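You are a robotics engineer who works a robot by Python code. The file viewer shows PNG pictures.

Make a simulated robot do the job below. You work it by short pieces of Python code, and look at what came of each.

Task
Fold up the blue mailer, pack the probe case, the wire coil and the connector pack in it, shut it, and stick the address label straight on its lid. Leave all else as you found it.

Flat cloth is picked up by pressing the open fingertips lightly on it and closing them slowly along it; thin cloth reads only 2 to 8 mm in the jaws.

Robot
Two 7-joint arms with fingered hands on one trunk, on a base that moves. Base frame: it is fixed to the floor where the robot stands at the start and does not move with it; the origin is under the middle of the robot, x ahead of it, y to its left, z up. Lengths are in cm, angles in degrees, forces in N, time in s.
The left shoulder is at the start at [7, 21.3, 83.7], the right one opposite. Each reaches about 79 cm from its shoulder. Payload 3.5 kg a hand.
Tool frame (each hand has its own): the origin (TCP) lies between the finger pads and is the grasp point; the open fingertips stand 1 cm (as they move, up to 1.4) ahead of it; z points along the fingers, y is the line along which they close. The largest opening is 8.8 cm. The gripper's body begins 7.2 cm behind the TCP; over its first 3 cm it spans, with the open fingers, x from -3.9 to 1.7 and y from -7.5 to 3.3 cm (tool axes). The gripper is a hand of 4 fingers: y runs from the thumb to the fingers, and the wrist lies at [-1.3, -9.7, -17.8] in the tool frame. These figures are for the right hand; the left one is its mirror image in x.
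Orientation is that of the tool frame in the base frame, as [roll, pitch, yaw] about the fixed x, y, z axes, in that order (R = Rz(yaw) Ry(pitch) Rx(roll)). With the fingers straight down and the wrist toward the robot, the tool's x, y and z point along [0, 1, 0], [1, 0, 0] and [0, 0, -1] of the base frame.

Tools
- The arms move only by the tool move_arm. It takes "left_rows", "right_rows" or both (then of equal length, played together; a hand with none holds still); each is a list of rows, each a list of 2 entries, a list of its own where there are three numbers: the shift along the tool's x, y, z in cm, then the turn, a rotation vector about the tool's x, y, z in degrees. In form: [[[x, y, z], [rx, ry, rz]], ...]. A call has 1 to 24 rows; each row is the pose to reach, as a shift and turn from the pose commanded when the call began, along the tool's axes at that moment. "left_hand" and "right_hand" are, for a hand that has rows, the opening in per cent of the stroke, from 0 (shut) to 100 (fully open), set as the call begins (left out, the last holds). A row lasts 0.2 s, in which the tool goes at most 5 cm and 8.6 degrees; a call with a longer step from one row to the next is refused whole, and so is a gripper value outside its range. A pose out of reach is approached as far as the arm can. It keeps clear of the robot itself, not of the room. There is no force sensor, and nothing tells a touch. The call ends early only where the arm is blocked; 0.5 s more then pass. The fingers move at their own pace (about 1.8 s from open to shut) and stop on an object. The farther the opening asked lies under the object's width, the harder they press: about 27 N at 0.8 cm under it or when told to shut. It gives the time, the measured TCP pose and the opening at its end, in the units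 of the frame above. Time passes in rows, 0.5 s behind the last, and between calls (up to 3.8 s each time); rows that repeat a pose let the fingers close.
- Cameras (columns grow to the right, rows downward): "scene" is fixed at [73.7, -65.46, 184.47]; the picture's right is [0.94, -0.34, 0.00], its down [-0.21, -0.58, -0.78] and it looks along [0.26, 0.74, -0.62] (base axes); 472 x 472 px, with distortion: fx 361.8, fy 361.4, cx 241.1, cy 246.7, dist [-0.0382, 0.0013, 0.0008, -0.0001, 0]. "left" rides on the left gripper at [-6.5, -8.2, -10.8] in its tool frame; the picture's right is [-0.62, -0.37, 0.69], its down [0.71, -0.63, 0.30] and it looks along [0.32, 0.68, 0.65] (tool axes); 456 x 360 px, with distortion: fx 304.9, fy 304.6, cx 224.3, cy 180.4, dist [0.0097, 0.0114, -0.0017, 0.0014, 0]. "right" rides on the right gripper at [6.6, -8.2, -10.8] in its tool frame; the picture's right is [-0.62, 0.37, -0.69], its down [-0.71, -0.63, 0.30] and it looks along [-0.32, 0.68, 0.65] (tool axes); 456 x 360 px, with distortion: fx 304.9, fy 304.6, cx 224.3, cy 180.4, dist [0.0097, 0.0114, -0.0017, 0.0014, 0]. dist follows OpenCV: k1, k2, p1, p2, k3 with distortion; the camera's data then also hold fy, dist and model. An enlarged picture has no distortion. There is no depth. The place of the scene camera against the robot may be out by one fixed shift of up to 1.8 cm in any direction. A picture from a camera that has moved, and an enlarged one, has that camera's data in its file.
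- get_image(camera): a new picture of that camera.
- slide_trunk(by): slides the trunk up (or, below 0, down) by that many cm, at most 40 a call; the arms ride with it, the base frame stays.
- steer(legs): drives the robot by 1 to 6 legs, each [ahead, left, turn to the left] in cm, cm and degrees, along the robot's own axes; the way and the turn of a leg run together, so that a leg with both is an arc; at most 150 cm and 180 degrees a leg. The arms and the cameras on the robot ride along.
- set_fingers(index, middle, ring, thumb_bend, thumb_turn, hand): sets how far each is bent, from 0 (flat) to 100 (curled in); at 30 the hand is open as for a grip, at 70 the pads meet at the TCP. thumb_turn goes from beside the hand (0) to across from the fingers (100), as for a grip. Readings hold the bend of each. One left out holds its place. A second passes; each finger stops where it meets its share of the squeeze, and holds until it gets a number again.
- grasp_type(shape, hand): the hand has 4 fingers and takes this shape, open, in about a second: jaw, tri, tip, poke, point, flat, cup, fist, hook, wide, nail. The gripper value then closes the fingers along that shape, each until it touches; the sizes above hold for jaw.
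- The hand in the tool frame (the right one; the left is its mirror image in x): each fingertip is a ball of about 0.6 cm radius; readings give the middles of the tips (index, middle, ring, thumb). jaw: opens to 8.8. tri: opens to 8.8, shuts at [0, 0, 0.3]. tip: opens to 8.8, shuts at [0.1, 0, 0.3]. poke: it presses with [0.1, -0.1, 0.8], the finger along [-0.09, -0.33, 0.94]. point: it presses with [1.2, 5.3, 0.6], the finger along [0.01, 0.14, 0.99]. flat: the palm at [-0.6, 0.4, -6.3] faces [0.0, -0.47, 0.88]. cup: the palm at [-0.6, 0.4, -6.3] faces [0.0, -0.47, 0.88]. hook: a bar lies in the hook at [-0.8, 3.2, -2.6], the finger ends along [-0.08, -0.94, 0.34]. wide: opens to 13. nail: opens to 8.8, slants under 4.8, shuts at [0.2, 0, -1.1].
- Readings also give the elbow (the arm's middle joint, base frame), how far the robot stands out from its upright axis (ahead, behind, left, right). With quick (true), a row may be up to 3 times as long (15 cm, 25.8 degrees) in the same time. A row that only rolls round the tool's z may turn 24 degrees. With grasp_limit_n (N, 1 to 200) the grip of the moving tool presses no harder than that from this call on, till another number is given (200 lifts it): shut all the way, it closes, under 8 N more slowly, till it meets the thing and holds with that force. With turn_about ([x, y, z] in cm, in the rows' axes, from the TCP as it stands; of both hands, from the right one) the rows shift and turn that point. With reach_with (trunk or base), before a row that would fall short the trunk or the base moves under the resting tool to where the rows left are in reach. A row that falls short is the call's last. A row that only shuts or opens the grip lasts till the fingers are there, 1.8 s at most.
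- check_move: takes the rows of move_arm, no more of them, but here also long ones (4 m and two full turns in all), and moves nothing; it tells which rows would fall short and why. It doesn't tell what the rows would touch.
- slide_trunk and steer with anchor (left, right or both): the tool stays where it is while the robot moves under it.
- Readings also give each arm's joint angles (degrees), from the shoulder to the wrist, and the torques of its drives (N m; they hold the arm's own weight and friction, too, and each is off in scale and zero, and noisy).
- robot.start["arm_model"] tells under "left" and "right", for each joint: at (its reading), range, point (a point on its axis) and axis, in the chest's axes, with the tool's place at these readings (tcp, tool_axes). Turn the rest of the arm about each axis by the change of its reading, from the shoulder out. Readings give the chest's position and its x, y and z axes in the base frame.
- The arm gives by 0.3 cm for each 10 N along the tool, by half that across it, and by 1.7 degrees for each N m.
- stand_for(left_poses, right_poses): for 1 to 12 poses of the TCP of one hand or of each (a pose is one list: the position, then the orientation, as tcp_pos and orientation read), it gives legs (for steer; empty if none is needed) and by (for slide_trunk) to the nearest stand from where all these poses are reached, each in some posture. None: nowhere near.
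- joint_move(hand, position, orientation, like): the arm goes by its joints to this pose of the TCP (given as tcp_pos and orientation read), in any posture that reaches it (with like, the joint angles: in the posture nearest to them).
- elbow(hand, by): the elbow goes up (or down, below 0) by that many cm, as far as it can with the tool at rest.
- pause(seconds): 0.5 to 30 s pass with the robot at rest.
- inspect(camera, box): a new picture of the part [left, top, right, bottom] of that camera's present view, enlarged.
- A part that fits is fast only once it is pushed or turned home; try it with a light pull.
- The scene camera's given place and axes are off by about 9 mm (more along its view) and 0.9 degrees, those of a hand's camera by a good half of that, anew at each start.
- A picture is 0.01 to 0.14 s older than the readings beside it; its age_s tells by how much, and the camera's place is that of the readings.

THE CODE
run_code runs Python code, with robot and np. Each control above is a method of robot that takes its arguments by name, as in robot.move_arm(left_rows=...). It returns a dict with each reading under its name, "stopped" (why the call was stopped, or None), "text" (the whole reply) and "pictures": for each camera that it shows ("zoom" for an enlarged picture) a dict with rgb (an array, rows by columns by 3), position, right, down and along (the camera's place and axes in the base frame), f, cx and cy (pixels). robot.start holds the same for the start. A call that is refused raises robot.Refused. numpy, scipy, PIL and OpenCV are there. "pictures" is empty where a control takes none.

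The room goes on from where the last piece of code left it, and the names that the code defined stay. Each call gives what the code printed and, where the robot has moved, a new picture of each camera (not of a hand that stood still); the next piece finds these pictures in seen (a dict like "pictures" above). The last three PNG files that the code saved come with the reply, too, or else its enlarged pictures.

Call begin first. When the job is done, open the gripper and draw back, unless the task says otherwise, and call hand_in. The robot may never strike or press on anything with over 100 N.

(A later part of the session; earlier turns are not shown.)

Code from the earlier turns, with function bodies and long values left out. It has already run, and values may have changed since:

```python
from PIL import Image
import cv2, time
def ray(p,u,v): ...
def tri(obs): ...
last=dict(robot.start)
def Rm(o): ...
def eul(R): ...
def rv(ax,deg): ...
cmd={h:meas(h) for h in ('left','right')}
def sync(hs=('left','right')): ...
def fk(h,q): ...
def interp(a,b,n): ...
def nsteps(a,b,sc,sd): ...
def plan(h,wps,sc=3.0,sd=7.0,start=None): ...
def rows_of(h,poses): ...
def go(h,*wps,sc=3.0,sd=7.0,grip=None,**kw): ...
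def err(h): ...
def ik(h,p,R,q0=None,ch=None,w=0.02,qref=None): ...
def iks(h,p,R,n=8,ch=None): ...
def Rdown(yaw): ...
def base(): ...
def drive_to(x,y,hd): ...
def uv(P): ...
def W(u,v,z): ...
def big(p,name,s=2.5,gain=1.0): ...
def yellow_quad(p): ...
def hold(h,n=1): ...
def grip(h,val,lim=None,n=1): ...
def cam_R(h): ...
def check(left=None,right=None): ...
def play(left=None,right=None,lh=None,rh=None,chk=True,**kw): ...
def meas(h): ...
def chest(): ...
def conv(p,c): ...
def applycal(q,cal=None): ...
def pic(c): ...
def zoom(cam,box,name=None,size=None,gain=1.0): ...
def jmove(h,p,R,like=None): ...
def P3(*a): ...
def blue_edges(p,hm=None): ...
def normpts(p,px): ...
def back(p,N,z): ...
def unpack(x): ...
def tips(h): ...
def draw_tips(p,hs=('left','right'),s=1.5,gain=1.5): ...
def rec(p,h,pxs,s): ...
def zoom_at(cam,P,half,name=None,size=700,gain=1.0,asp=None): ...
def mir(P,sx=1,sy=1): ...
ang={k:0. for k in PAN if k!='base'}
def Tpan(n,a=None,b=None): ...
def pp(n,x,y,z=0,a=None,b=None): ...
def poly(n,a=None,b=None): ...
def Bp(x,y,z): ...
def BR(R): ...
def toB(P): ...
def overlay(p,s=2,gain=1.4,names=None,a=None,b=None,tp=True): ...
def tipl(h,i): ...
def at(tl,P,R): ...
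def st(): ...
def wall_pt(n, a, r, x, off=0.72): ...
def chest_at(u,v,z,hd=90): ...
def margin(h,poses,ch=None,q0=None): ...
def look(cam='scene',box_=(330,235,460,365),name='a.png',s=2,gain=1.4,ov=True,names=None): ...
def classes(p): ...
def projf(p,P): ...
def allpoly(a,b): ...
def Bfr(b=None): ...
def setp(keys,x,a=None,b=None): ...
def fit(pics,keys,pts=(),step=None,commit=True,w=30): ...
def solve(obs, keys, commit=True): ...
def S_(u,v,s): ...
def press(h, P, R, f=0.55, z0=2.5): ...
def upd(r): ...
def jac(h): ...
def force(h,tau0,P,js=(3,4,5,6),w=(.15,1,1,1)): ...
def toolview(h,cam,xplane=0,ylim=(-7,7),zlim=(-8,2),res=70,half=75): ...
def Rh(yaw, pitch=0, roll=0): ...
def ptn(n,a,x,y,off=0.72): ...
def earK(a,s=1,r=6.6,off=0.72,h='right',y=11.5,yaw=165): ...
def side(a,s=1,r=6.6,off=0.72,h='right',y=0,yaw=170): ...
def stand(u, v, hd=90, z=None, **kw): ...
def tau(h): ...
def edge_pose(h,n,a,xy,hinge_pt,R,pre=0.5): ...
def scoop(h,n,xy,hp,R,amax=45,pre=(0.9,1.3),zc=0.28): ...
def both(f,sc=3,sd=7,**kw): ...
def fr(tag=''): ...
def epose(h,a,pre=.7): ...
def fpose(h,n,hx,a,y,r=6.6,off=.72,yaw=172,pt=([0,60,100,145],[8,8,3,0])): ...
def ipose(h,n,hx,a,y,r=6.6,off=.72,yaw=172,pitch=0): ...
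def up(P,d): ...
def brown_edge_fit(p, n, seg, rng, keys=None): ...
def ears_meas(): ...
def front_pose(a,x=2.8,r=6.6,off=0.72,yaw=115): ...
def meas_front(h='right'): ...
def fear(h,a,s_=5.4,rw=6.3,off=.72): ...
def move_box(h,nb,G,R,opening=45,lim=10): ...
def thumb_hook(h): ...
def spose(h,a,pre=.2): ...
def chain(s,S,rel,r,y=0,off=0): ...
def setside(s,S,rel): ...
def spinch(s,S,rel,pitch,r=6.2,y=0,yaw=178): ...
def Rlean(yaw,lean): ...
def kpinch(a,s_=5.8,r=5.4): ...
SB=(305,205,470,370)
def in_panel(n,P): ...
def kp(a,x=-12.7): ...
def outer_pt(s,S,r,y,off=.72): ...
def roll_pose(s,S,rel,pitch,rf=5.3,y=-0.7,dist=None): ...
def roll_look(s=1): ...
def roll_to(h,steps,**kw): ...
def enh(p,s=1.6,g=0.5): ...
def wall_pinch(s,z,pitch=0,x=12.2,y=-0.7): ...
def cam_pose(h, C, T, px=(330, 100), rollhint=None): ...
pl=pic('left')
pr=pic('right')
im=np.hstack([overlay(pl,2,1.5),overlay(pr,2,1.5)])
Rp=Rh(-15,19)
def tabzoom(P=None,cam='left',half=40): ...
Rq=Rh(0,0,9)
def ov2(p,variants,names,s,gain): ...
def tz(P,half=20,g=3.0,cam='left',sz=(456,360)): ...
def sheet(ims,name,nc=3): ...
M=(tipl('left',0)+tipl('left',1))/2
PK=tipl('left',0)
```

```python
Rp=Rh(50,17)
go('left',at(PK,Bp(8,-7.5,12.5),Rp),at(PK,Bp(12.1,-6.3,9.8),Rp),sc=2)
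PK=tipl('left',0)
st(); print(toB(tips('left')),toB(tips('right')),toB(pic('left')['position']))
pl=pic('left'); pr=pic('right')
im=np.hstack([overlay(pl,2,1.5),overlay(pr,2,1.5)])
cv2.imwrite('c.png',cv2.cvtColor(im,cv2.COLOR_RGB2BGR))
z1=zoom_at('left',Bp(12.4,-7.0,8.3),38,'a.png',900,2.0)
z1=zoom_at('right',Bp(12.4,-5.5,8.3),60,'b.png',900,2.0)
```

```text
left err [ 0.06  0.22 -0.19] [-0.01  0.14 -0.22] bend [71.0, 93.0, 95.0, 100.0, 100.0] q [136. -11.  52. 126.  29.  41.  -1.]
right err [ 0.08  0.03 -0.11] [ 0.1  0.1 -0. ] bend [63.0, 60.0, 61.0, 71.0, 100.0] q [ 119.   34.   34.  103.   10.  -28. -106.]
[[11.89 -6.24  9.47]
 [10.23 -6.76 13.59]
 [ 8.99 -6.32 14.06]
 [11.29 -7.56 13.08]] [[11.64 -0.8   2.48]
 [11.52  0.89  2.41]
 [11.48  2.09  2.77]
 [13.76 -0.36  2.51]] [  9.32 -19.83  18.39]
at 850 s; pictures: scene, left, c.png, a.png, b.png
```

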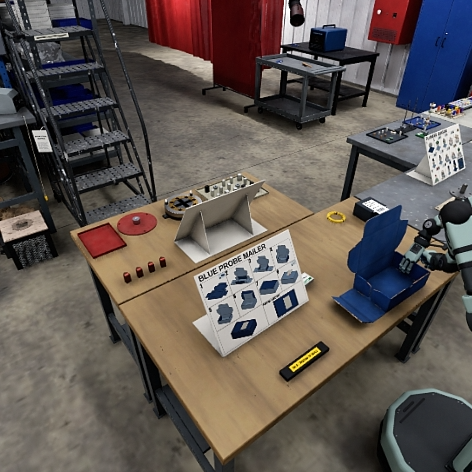

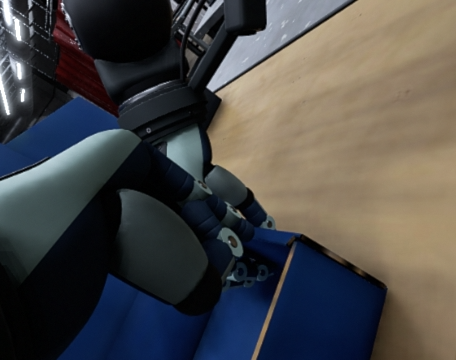

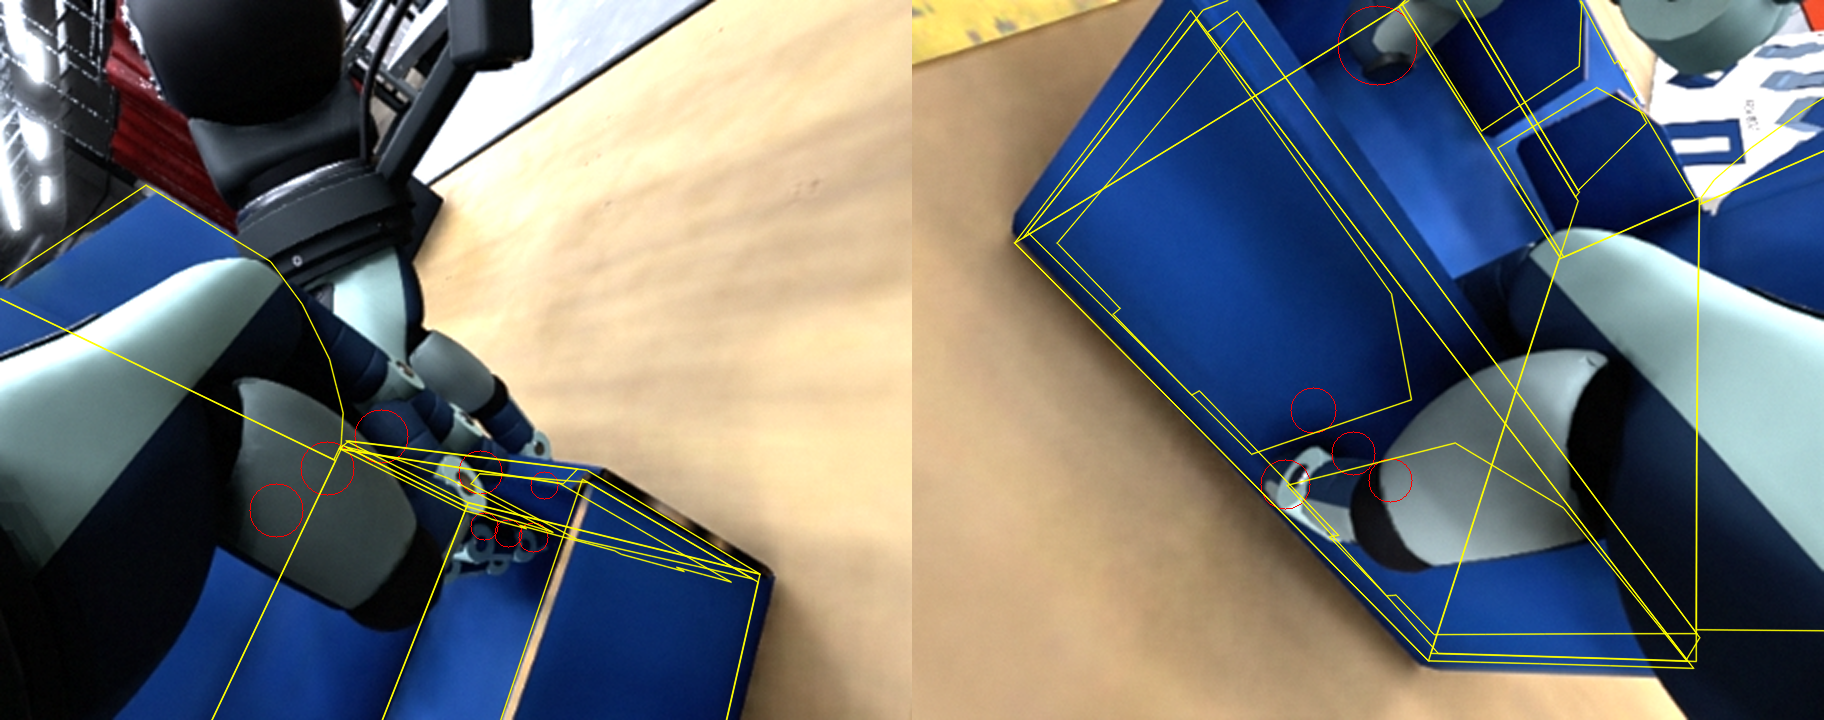

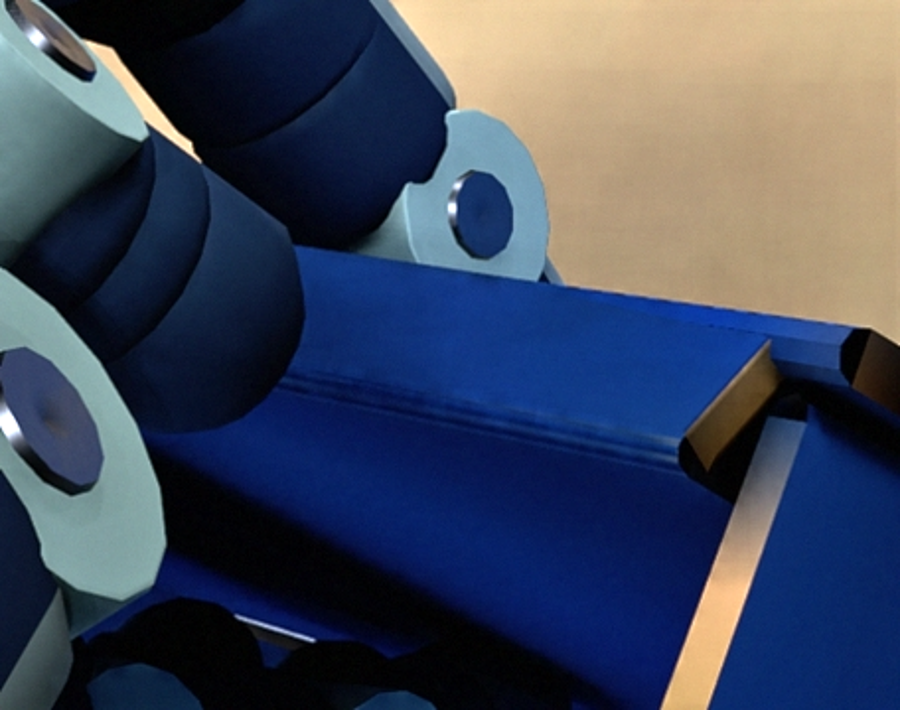

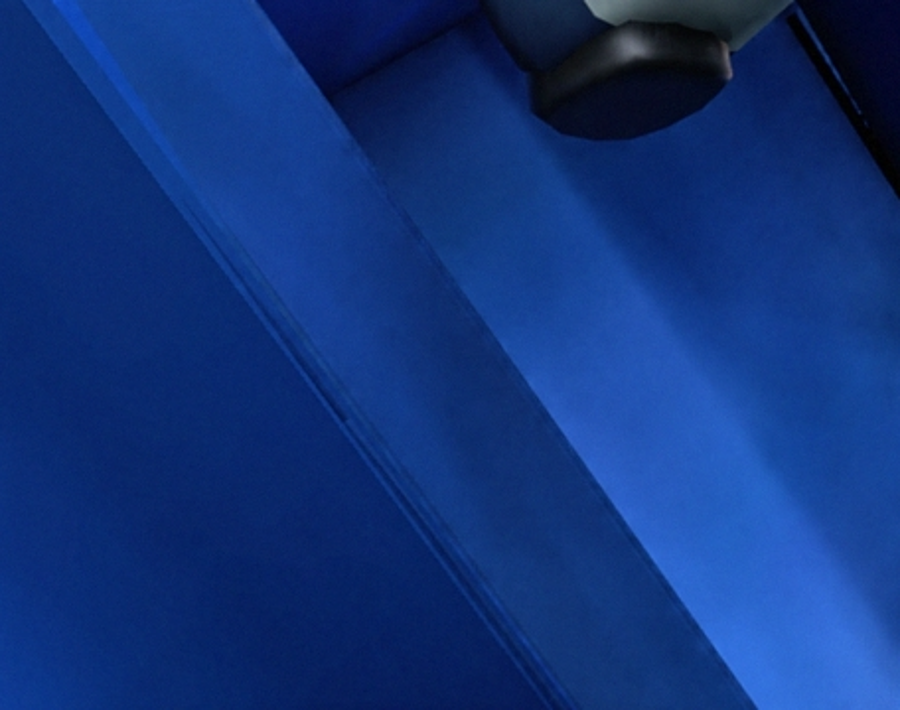

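```python
def ony(p,px,y):
    o,d=ray(p,*px); o_=toB(o); d_=toB(o+d)-o_; return o_+d_*(y-o_[1])/d_[1]
z1=zoom_at('left',Bp(12.4,-7.9,7.9),19,'a.png',1368,2.2)
for px in [(770,340),(688,440),(708,470),(780,378)]: pass
print(z1['rgb'].shape)
z2=zoom_at('left',Bp(12.2,4.3,0.1),19,'b.png',912,3)
```

```text
(360, 456, 3)
at 850 s; pictures: a.png, b.png
```

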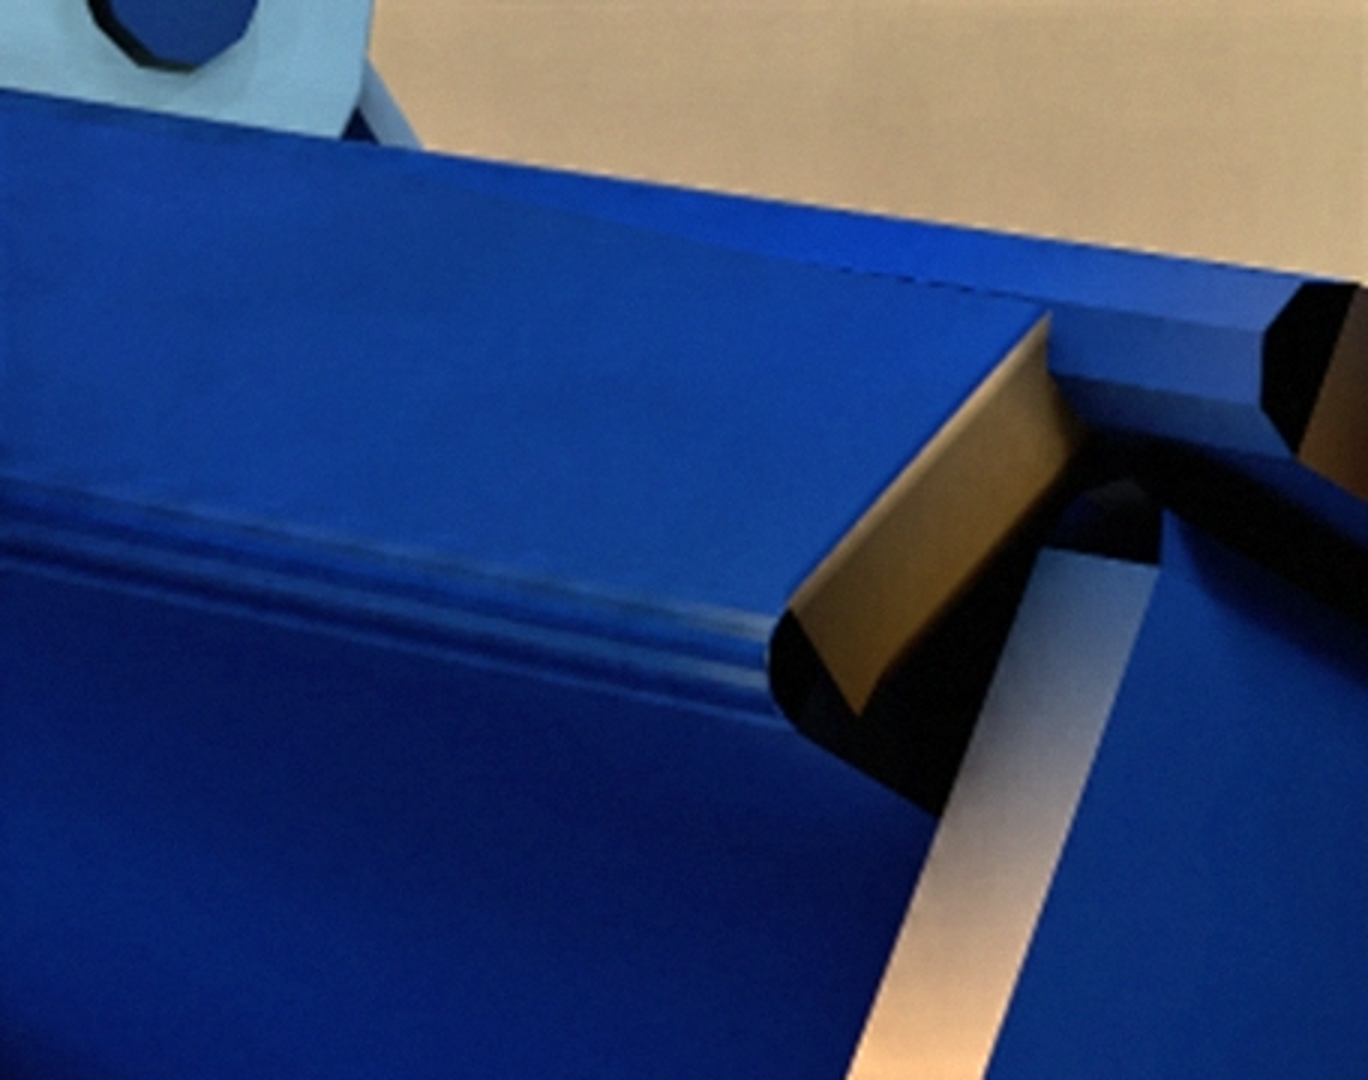

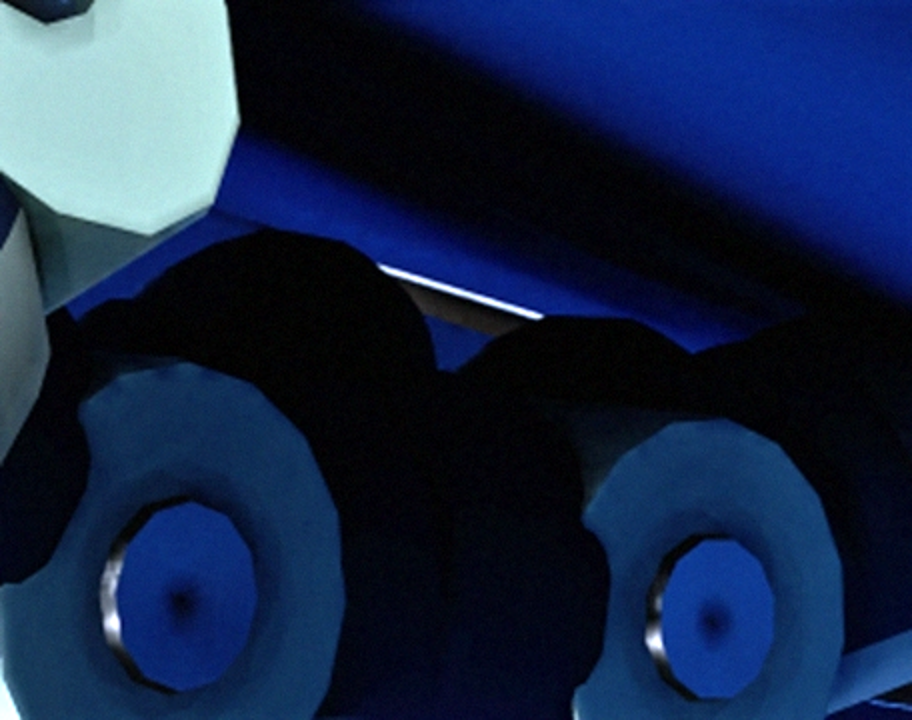

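```python
pts={'top_out':(1050,312),'top_in':(790,608),'bot_in':(860,715),'Fedge_a':(1158,566),'Fedge_b':(985,1080),'flap_a':(800,735),'flap_b':(935,815),'S_top':(1360,285),'S_in':(1298,455)}
Q={k:ony(z1,S_(*v,3),-7.9 if k[0] in 'tbf' else -8.3) for k,v in pts.items()}
for k in Q: print(k,Q[k])
def an(a,b): d=Q[b]-Q[a]; return round(np.degrees(np.arctan2(d[2],-d[0])),1), round(np.linalg.norm(d),3)
print(an('top_out','top_in'),an('top_in','bot_in'),an('Fedge_a','Fedge_b'),an('flap_a','flap_b'),an('S_top','S_in'))
```

```text
top_out [12.98 -7.9   7.44]
top_in [12.4  -7.9   7.72]
bot_in [12.32 -7.9   7.53]
Fedge_a [12.62 -8.3   7.46]
Fedge_b [11.85 -8.3   7.47]
flap_a [12.25 -7.9   7.63]
flap_b [12.24 -7.9   7.34]
S_top [13.13 -8.3   7.27]
S_in [12.87 -8.3   7.28]
(np.float64(26.0), np.float64(0.645)) (np.float64(-65.7), np.float64(0.207)) (np.float64(0.2), np.float64(0.768)) (np.float64(-89.3), np.float64(0.288)) (np.float64(2.3), np.float64(0.267))
at 850 s; pictures: none, as the robot has not moved
```

```python
from scipy import ndimage as ndi
def strip_tilt(cam='left',s=1,show=None):
    p=zoom_at(cam,Bp(s*12.5,-8.3,8.0),22); im=cv2.GaussianBlur(p['rgb'].astype(np.float32),(0,0),1.2)
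    r,g,b=im[...,0],im[...,1],im[...,2]
    br=(r>b*1.25+2)&(r>14); bl=(b>r*1.8)&(b>25)
    lab,n=ndi.label(br); best=None
    for i in range(1,n+1):
        m=lab==i
        if not 500<m.sum()<9000 or m[0].any() or m[-1].any() or m[:,0].any() or m[:,-1].any(): continue
        e=m&ndi.binary_dilation(bl,iterations=4)&~ndi.binary_erosion(m)
        if e.sum()<40: continue
        ys,xs=np.nonzero(e); P=np.array([ony(p,(x,y),-8.4) for x,y in zip(xs,ys)])[:,[0,2]]
        rs=np.random.RandomState(0); bi=None
        for _ in range(200):
            a,c=P[rs.choice(len(P),2,replace=False)]
            if np.linalg.norm(a-c)<.15: continue
            d=(c-a)/np.linalg.norm(c-a); ins=np.abs((P-a)@[-d[1],d[0]])<.008
            if bi is None or ins.sum()>bi.sum(): bi=ins
        if bi is None: continue
        q=P[bi]; d=np.linalg.svd(q-q.mean(0))[2][0]; d*=-s*np.sign(d[0])
        if best is None or bi.sum()>best[0]: best=(bi.sum(),np.degrees(np.arctan2(d[1],abs(d[0]))),q.mean(0))
    if show is not None: show.append(np.clip(p['rgb']*2.0,0,255).astype(np.uint8))
    return None if best is None else (round(float(best[1]),1),int(best[0]),np.round(best[2],2))
PK=np.array([-0.08,0.3,0.3])
A=[]; print(strip_tilt(show=A))
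go('left',at(PK,Bp(12.15,-6.5,9.4),Rp),sc=.6)
t0=tau('left'); print(toB(tips('left'))[0],err('left')[0])
for z in (8.7,8.35,8.0,7.65,7.3):
    go('left',at(PK,Bp(12.15,-6.5,z),Rp),sc=.5)
    T=toB(tips('left')); F=force('left',t0,tips('left')[0])[0]
    print(z,'tip',T[0],'err',err('left')[0],'F',F,last['left_bend'][0],'tilt',strip_tilt(show=A))
    if abs(T[0][0]-12.2)>.55: break
sheet(A,'a.png')
```

```text
(26.4, 77, array([12.52,  8.05]))
[12.17 -6.65  9.14] [ 0.2   0.13 -0.1 ]
8.7 tip [12.   -6.69  8.64] err [0.02 0.09 0.1 ] F [-0.81 -0.12  3.73] 71.0 tilt (26.1, 79, array([12.52,  8.03]))
8.35 tip [11.98 -6.63  8.6 ] err [0.   0.15 0.41] F [-1.74 -0.72 10.92] 71.0 tilt (22.5, 80, array([12.47,  7.97]))
8.0 tip [12.22 -6.6   8.78] err [0.15 0.21 0.73] F [-0.76 -0.11 17.9 ] 71.0 tilt (20.9, 86, array([12.57,  7.98]))
7.65 tip [12.24 -6.59  8.76] err [0.16 0.22 1.06] F [-1.24 -0.33 25.78] 71.0 tilt (20.5, 85, array([12.57,  8.  ]))
7.3 tip [12.31 -6.57  8.59] err [0.32 0.33 1.36] F [-1.27 -0.7  31.8 ] 71.0 tilt (20.1, 84, array([12.65,  7.93]))
at 854 s; pictures: scene, right, left, a.png
```

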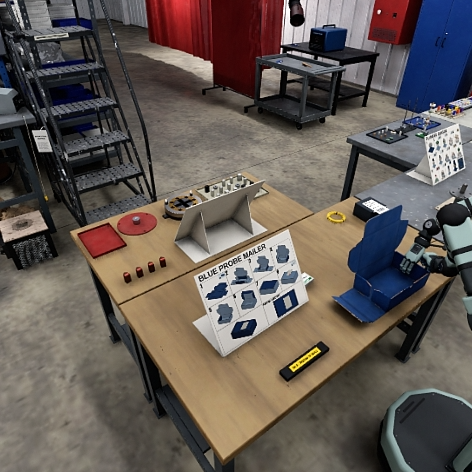

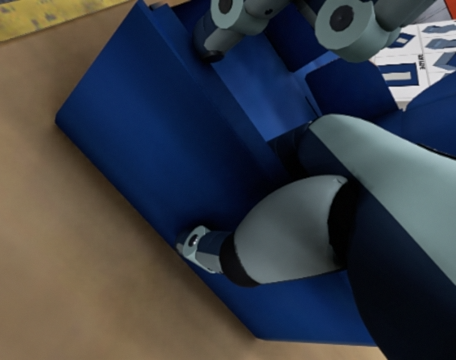

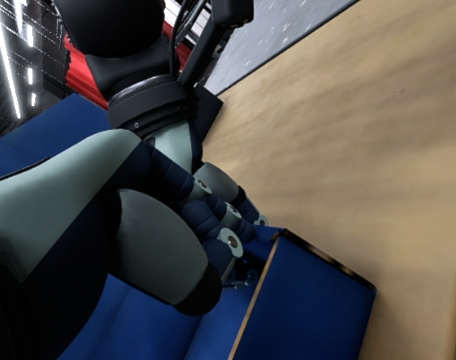

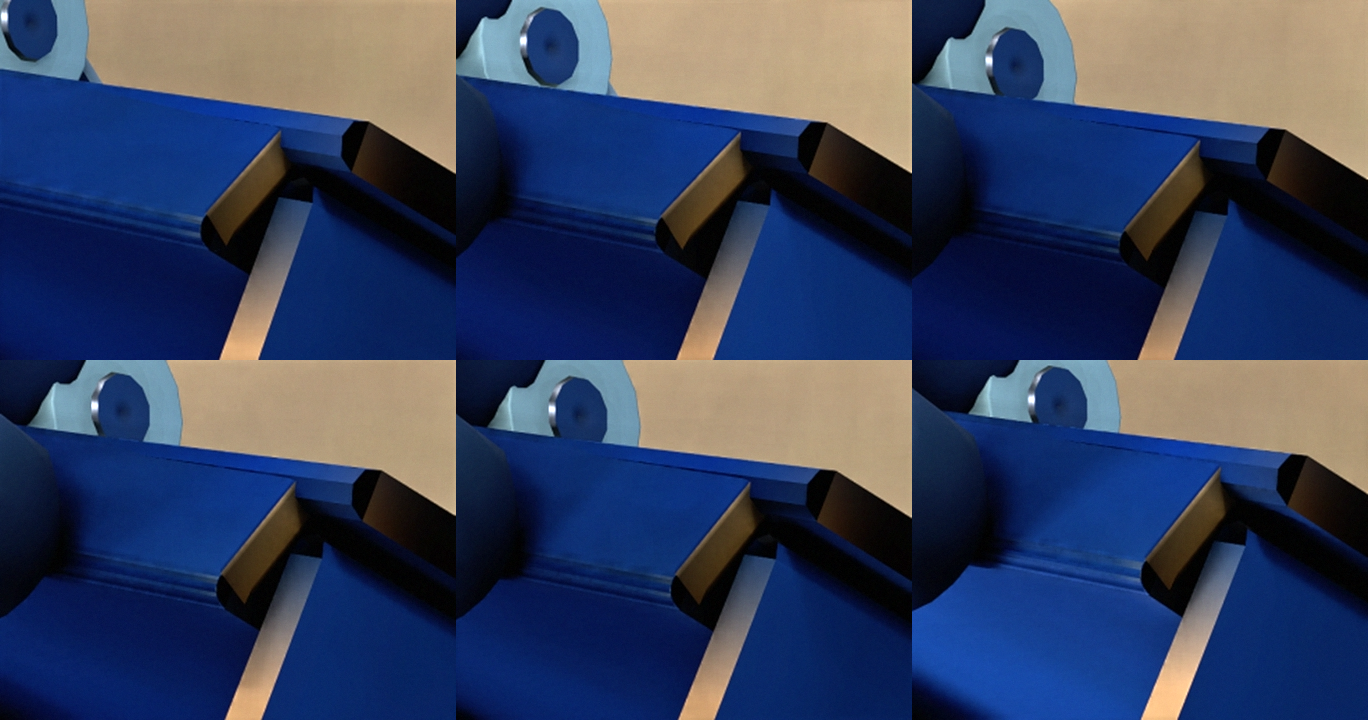

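```python
A=[]
for b in (60.5,60,59.5,59,58,56):
    upd(robot.set_fingers(index=b,middle=b,ring=b,hand='right'))
    print(b,last['right_bend'],toB(tips('right'))[:,0],'tilt',strip_tilt())
    A.append(tz(Bp(12.2,4.3,0.1),19,3))
sheet(A,'a.png')
z3=zoom_at('scene',Bp(12.2,0,3),22,'c.png',900,2.5)
```

```text
60.5 [60.0, 59.0, 60.0, 70.0, 100.0] [11.32 11.29 11.32 13.71] tilt (20.1, 84, array([12.65,  7.91]))
60 [60.0, 59.0, 60.0, 70.0, 100.0] [11.31 11.28 11.32 13.7 ] tilt (20.1, 82, array([12.63,  7.97]))
59.5 [60.0, 58.0, 59.0, 70.0, 100.0] [11.23 11.22 11.06 13.77] tilt (20.3, 81, array([12.56,  7.9 ]))
59 [60.0, 58.0, 59.0, 70.0, 100.0] [11.22 11.22 11.05 13.73] tilt (20.5, 81, array([12.58,  7.91]))
58 [58.0, 57.0, 57.0, 70.0, 100.0] [11.06 11.04 10.81 13.73] tilt (20.5, 83, array([12.6,  7.9]))
56 [56.0, 56.0, 56.0, 70.0, 100.0] [10.92 10.9  10.77 13.81] tilt (20.8, 81, array([12.61,  7.89]))
at 860 s; pictures: scene, right, a.png, c.png
```

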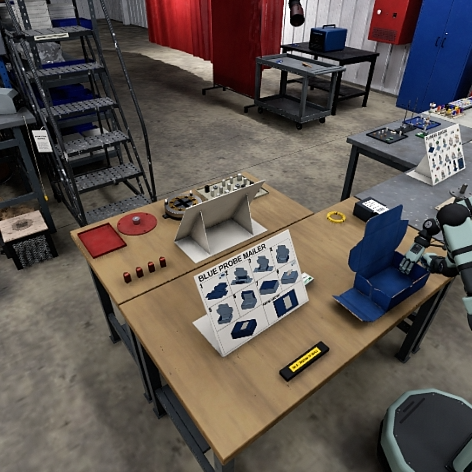

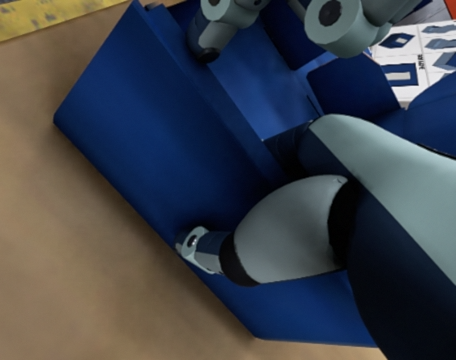

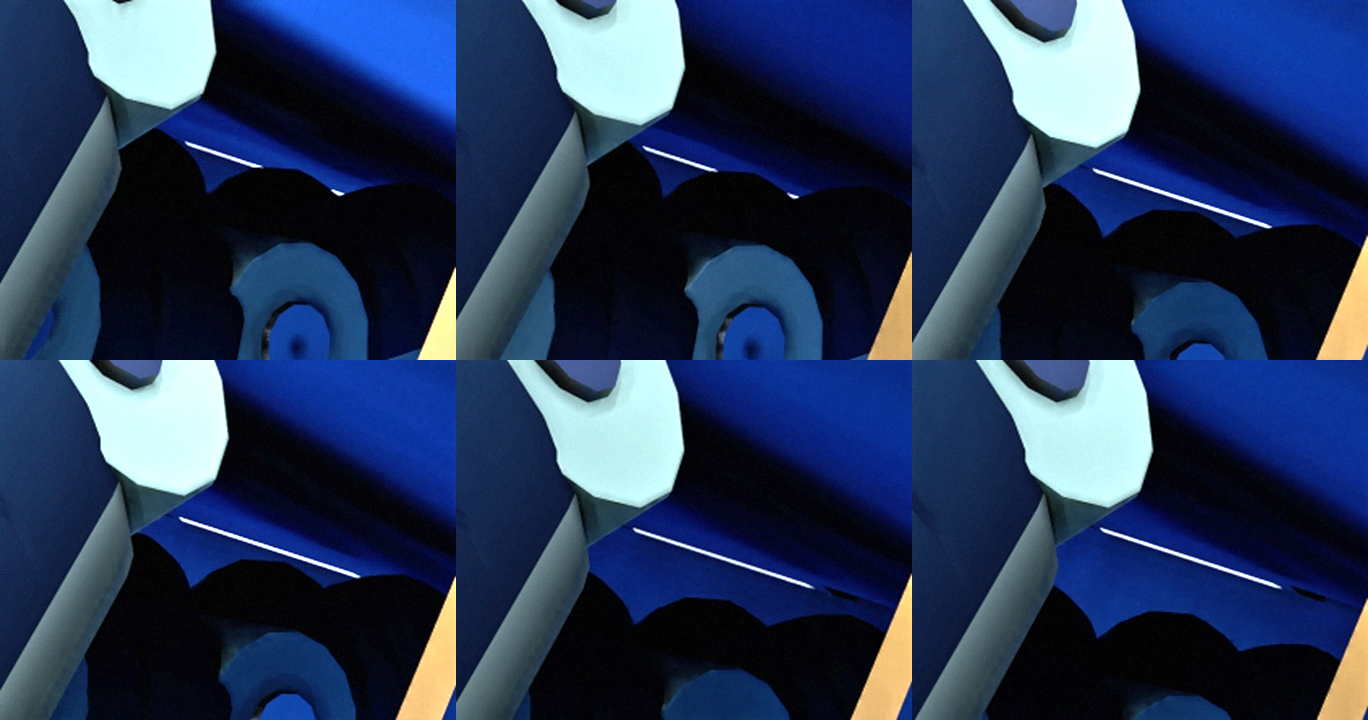

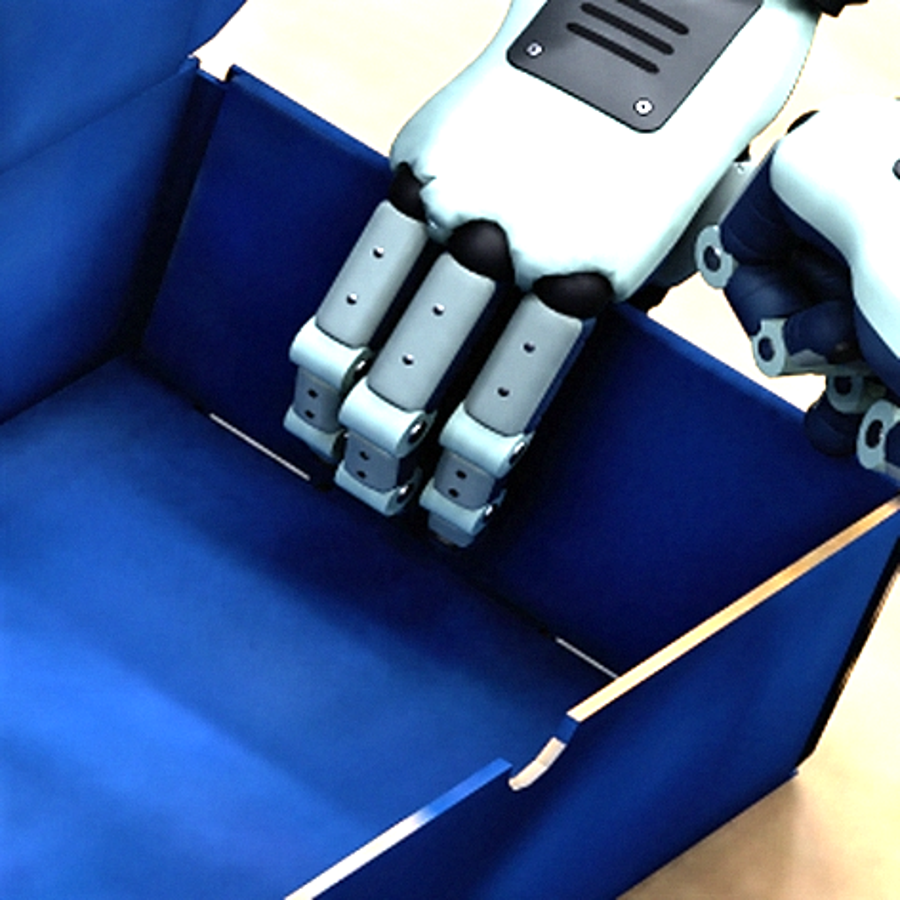

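```python
p0,R0=cmd['right']; print(toB(p0))
ang['K']=87
Rd=Rh(100,10)
Pd=pp('dR',16.3,26.3,0); print(toB(Pd))
path=[(p0+BR(np.eye(3))@P3(0,1.5,0),R0),(p0+BR(np.eye(3))@P3(0,1.5,9.5),R0),(Bp(21,1,17),R0),(Bp(22,2,25),Rh(130,5)),(Pd+P3(0.5,0,8),Rd),(Pd,Rd)]
for m,q,pts in margin('right',path,q0=last['right_joint angles']): print(round(m),np.round(q),toB(pts[3]))
print(check(right=plan('right',path)))
print(toB(np.array(jac('left')[0])))
```

```text
[13.03 -0.18  2.87]
[16.3   9.19 18.03]
47 [ 120.   27.   26.   97.   -1.  -32. -100.] [ 34.37 -14.5   41.46]
45 [ 123.   39.   51.   99.   31.  -38. -108.] [ 38.91 -17.67  41.96]
37 [ 133.   47.   45.   96.   39.  -50. -117.] [ 41.93 -21.75  43.87]
26 [135.  62.  71. 113.  58. -16. -70.] [ 46.67 -26.99  41.33]
28 [138.  40.  62. 109.  56.   5. -32.] [ 38.9  -21.7   47.64]
31 [128.  41.  60. 113.  51.  18. -31.] [ 39.39 -19.3   44.06]
every row is in reach
right fingertips at the last pose, as now bent (base frame): [[178.5, 31.6, 98.2], [179.8, 32.2, 98.1], [181.1, 32.9, 98.5], [180.1, 29.2, 97.7]]
[[-14.12 -38.74  30.95]
 [-20.87 -38.66  30.95]
 [-19.01 -32.09  36.58]
 [-12.47 -15.94  48.05]
 [  0.39 -18.13  29.89]
 [  1.42 -17.28  22.79]
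 [  4.36 -13.82  19.69]]
at 860 s; pictures: scene
```

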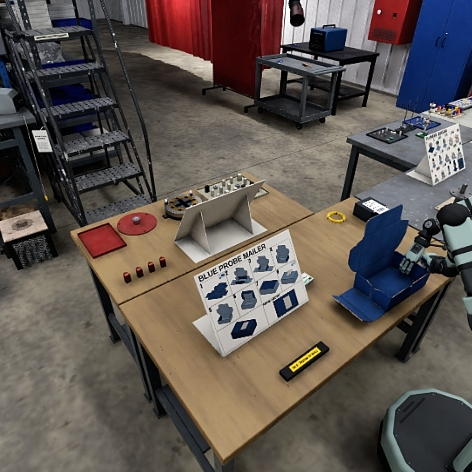

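```python
grip('right',40,8,1)
go('right',*path[:2],sc=2)
go('right',*path[2:5],grip=55)
print(strip_tilt(), err('left')[0])
ps=zoom('scene',SB); Image.fromarray(overlay(ps,2,1.3)).save('a.png')
Image.fromarray(overlay(pic('right'),2,1.3)).save('b.png')
```

```text
right width 3.39 bend [54.0, 54.0, 54.0, 55.0, 100.0]
(21.7, 83, array([12.84,  7.85])) [0.14 0.   1.24]
at 869 s; pictures: scene, right, a.png, b.png
```

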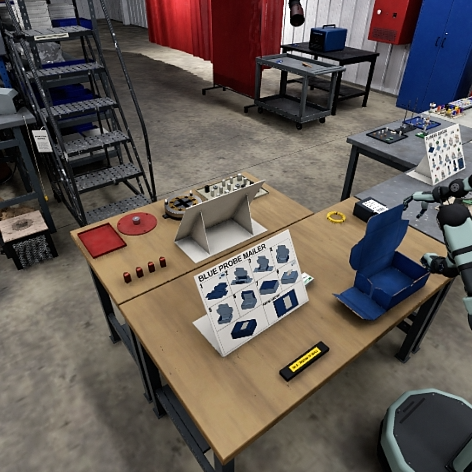

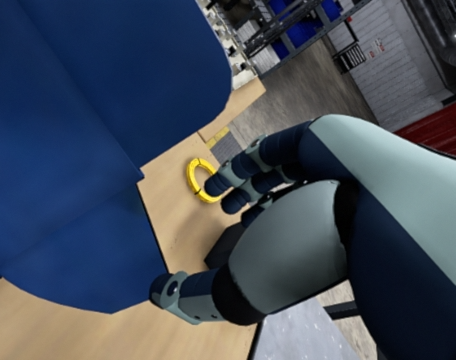

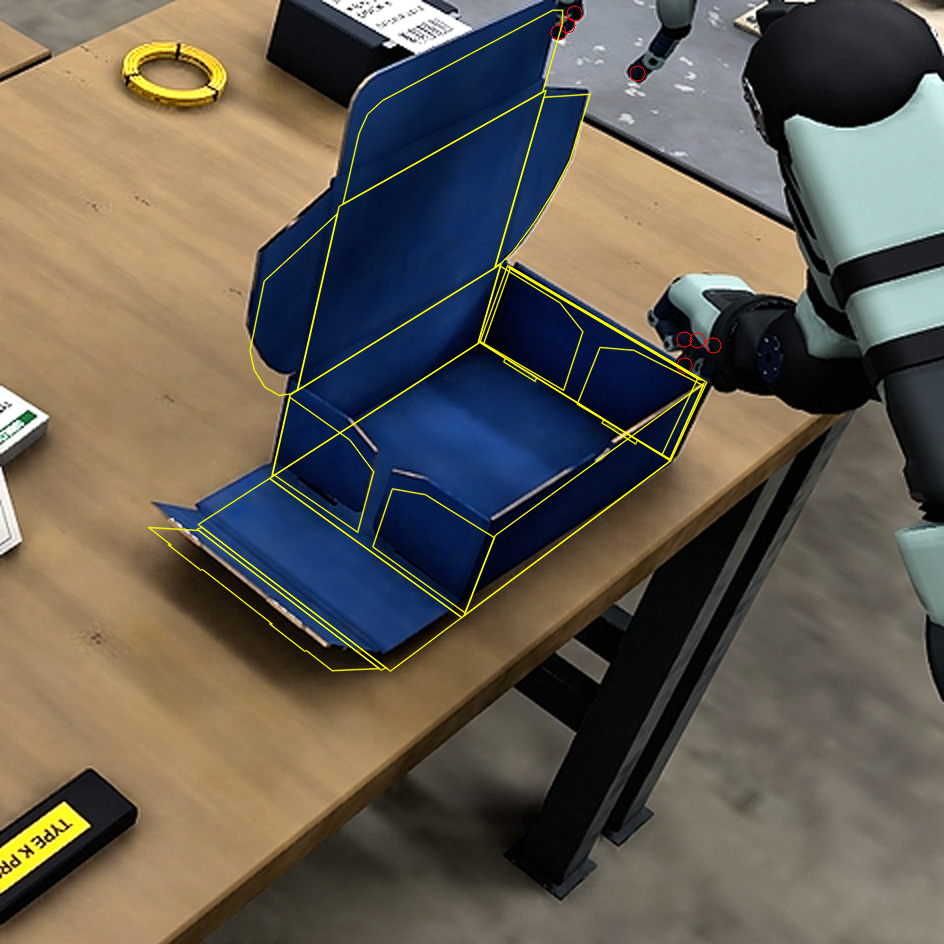

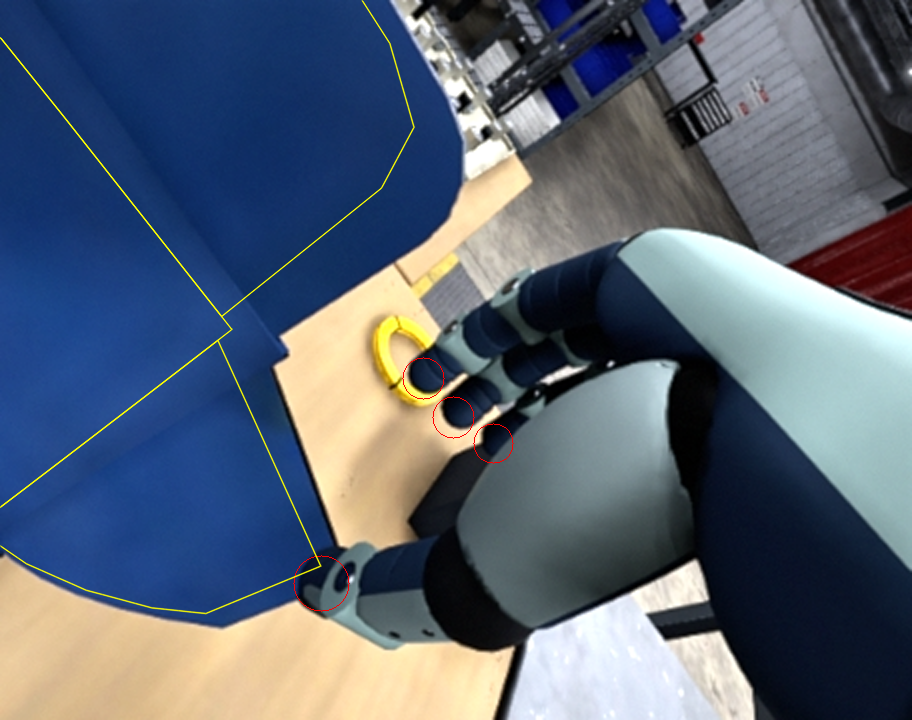

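```python
go('left',at(PK,Bp(11.8,-6.5,7.45),Rp),sc=.2)
print(strip_tilt(), err('left')[0],toB(tips('left'))[0])
go('right',(Pd+P3(0.3,0.3,0),Rd),sc=2)
print(strip_tilt(), err('left')[0])
ps=zoom('scene',SB); Image.fromarray(overlay(ps,2,1.3)).save('a.png')
Image.fromarray(overlay(pic('right'),2,1.3)).save('b.png')
```

```text
(19.9, 80, array([12.48,  7.98])) [ 0.24 -0.03  1.17] [12.14 -6.64  8.61]
(19.8, 83, array([12.47,  8.  ])) [ 0.25 -0.01  1.17]
at 871 s; pictures: scene, right, left, a.png, b.png
```

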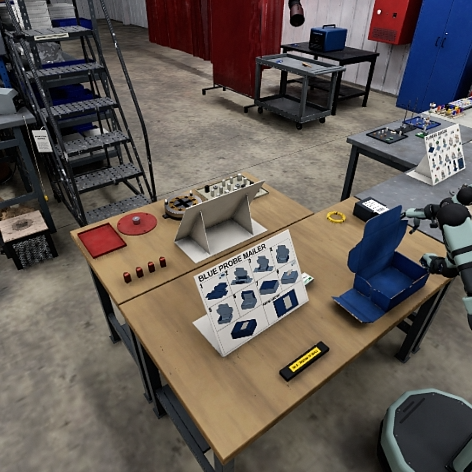

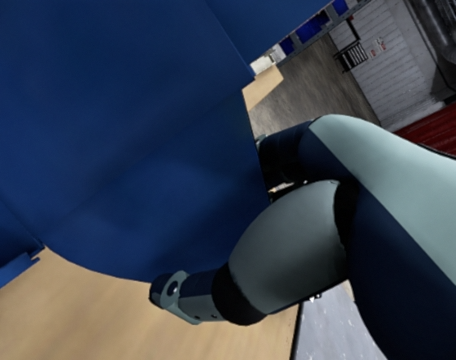

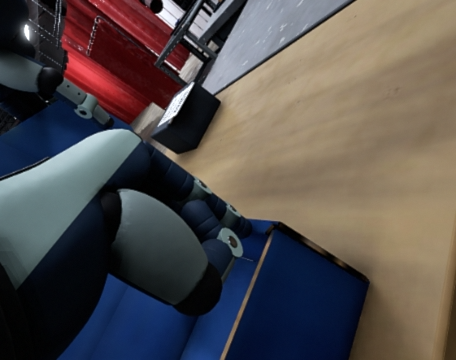

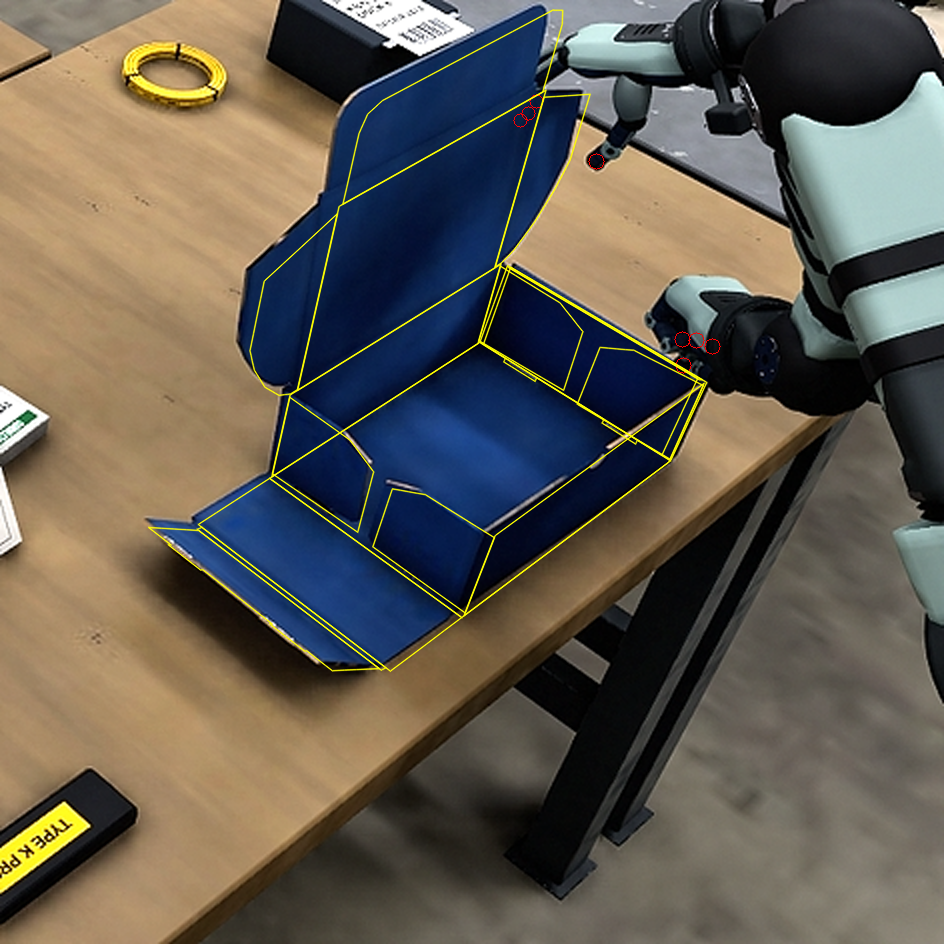

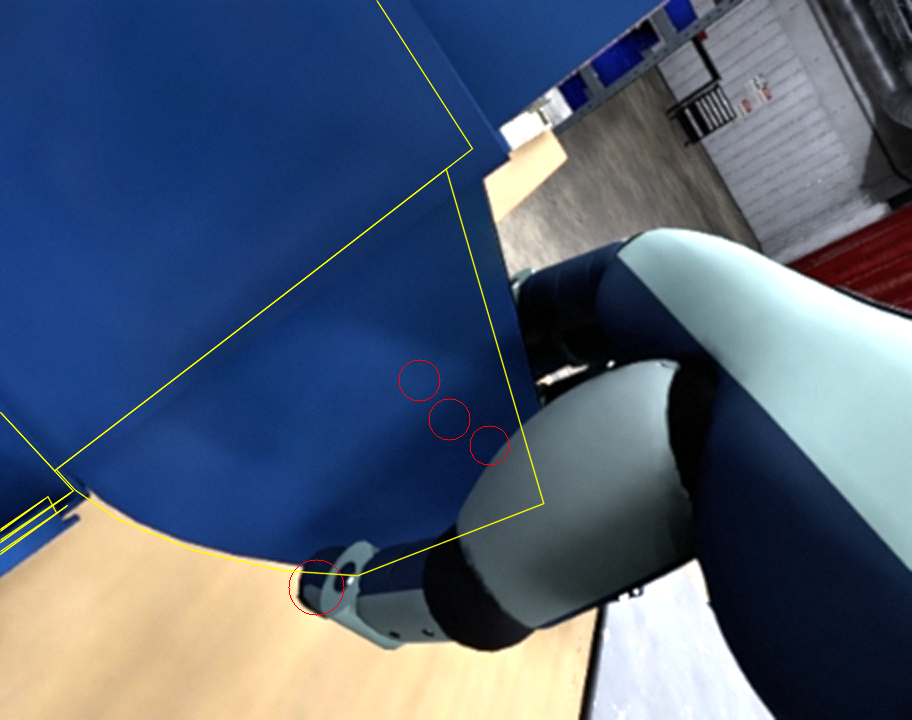

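```python
A=[];B=[]
for d in (2.2,3.4,4.6,5.8):
    go('right',(Pd+P3(0.3,0.3-d,0),Rd),sc=1)
    print(d,strip_tilt(show=A), err('left')[0],toB(tips('left'))[0])
    B.append(tz(Bp(12.2,7,6),14,2.5,'scene',(360,360)))
sheet(A,'a.png',4); sheet(B,'b.png',4)
ps=zoom('scene',SB); Image.fromarray(overlay(ps,2,1.3)).save('c.png')
```

```text
2.2 (19.9, 83, array([12.48,  8.  ])) [0.26 0.02 1.17] [12.15 -6.59  8.61]
3.4 (20.0, 84, array([12.52,  8.03])) [0.24 0.   1.11] [12.14 -6.61  8.55]
4.6 (19.8, 85, array([12.51,  8.04])) [ 0.25 -0.    1.11] [12.15 -6.61  8.55]
5.8 (19.7, 82, array([12.5 ,  8.04])) [ 0.25 -0.01  1.11] [12.14 -6.62  8.55]
at 875 s; pictures: scene, right, a.png, b.png, c.png
```

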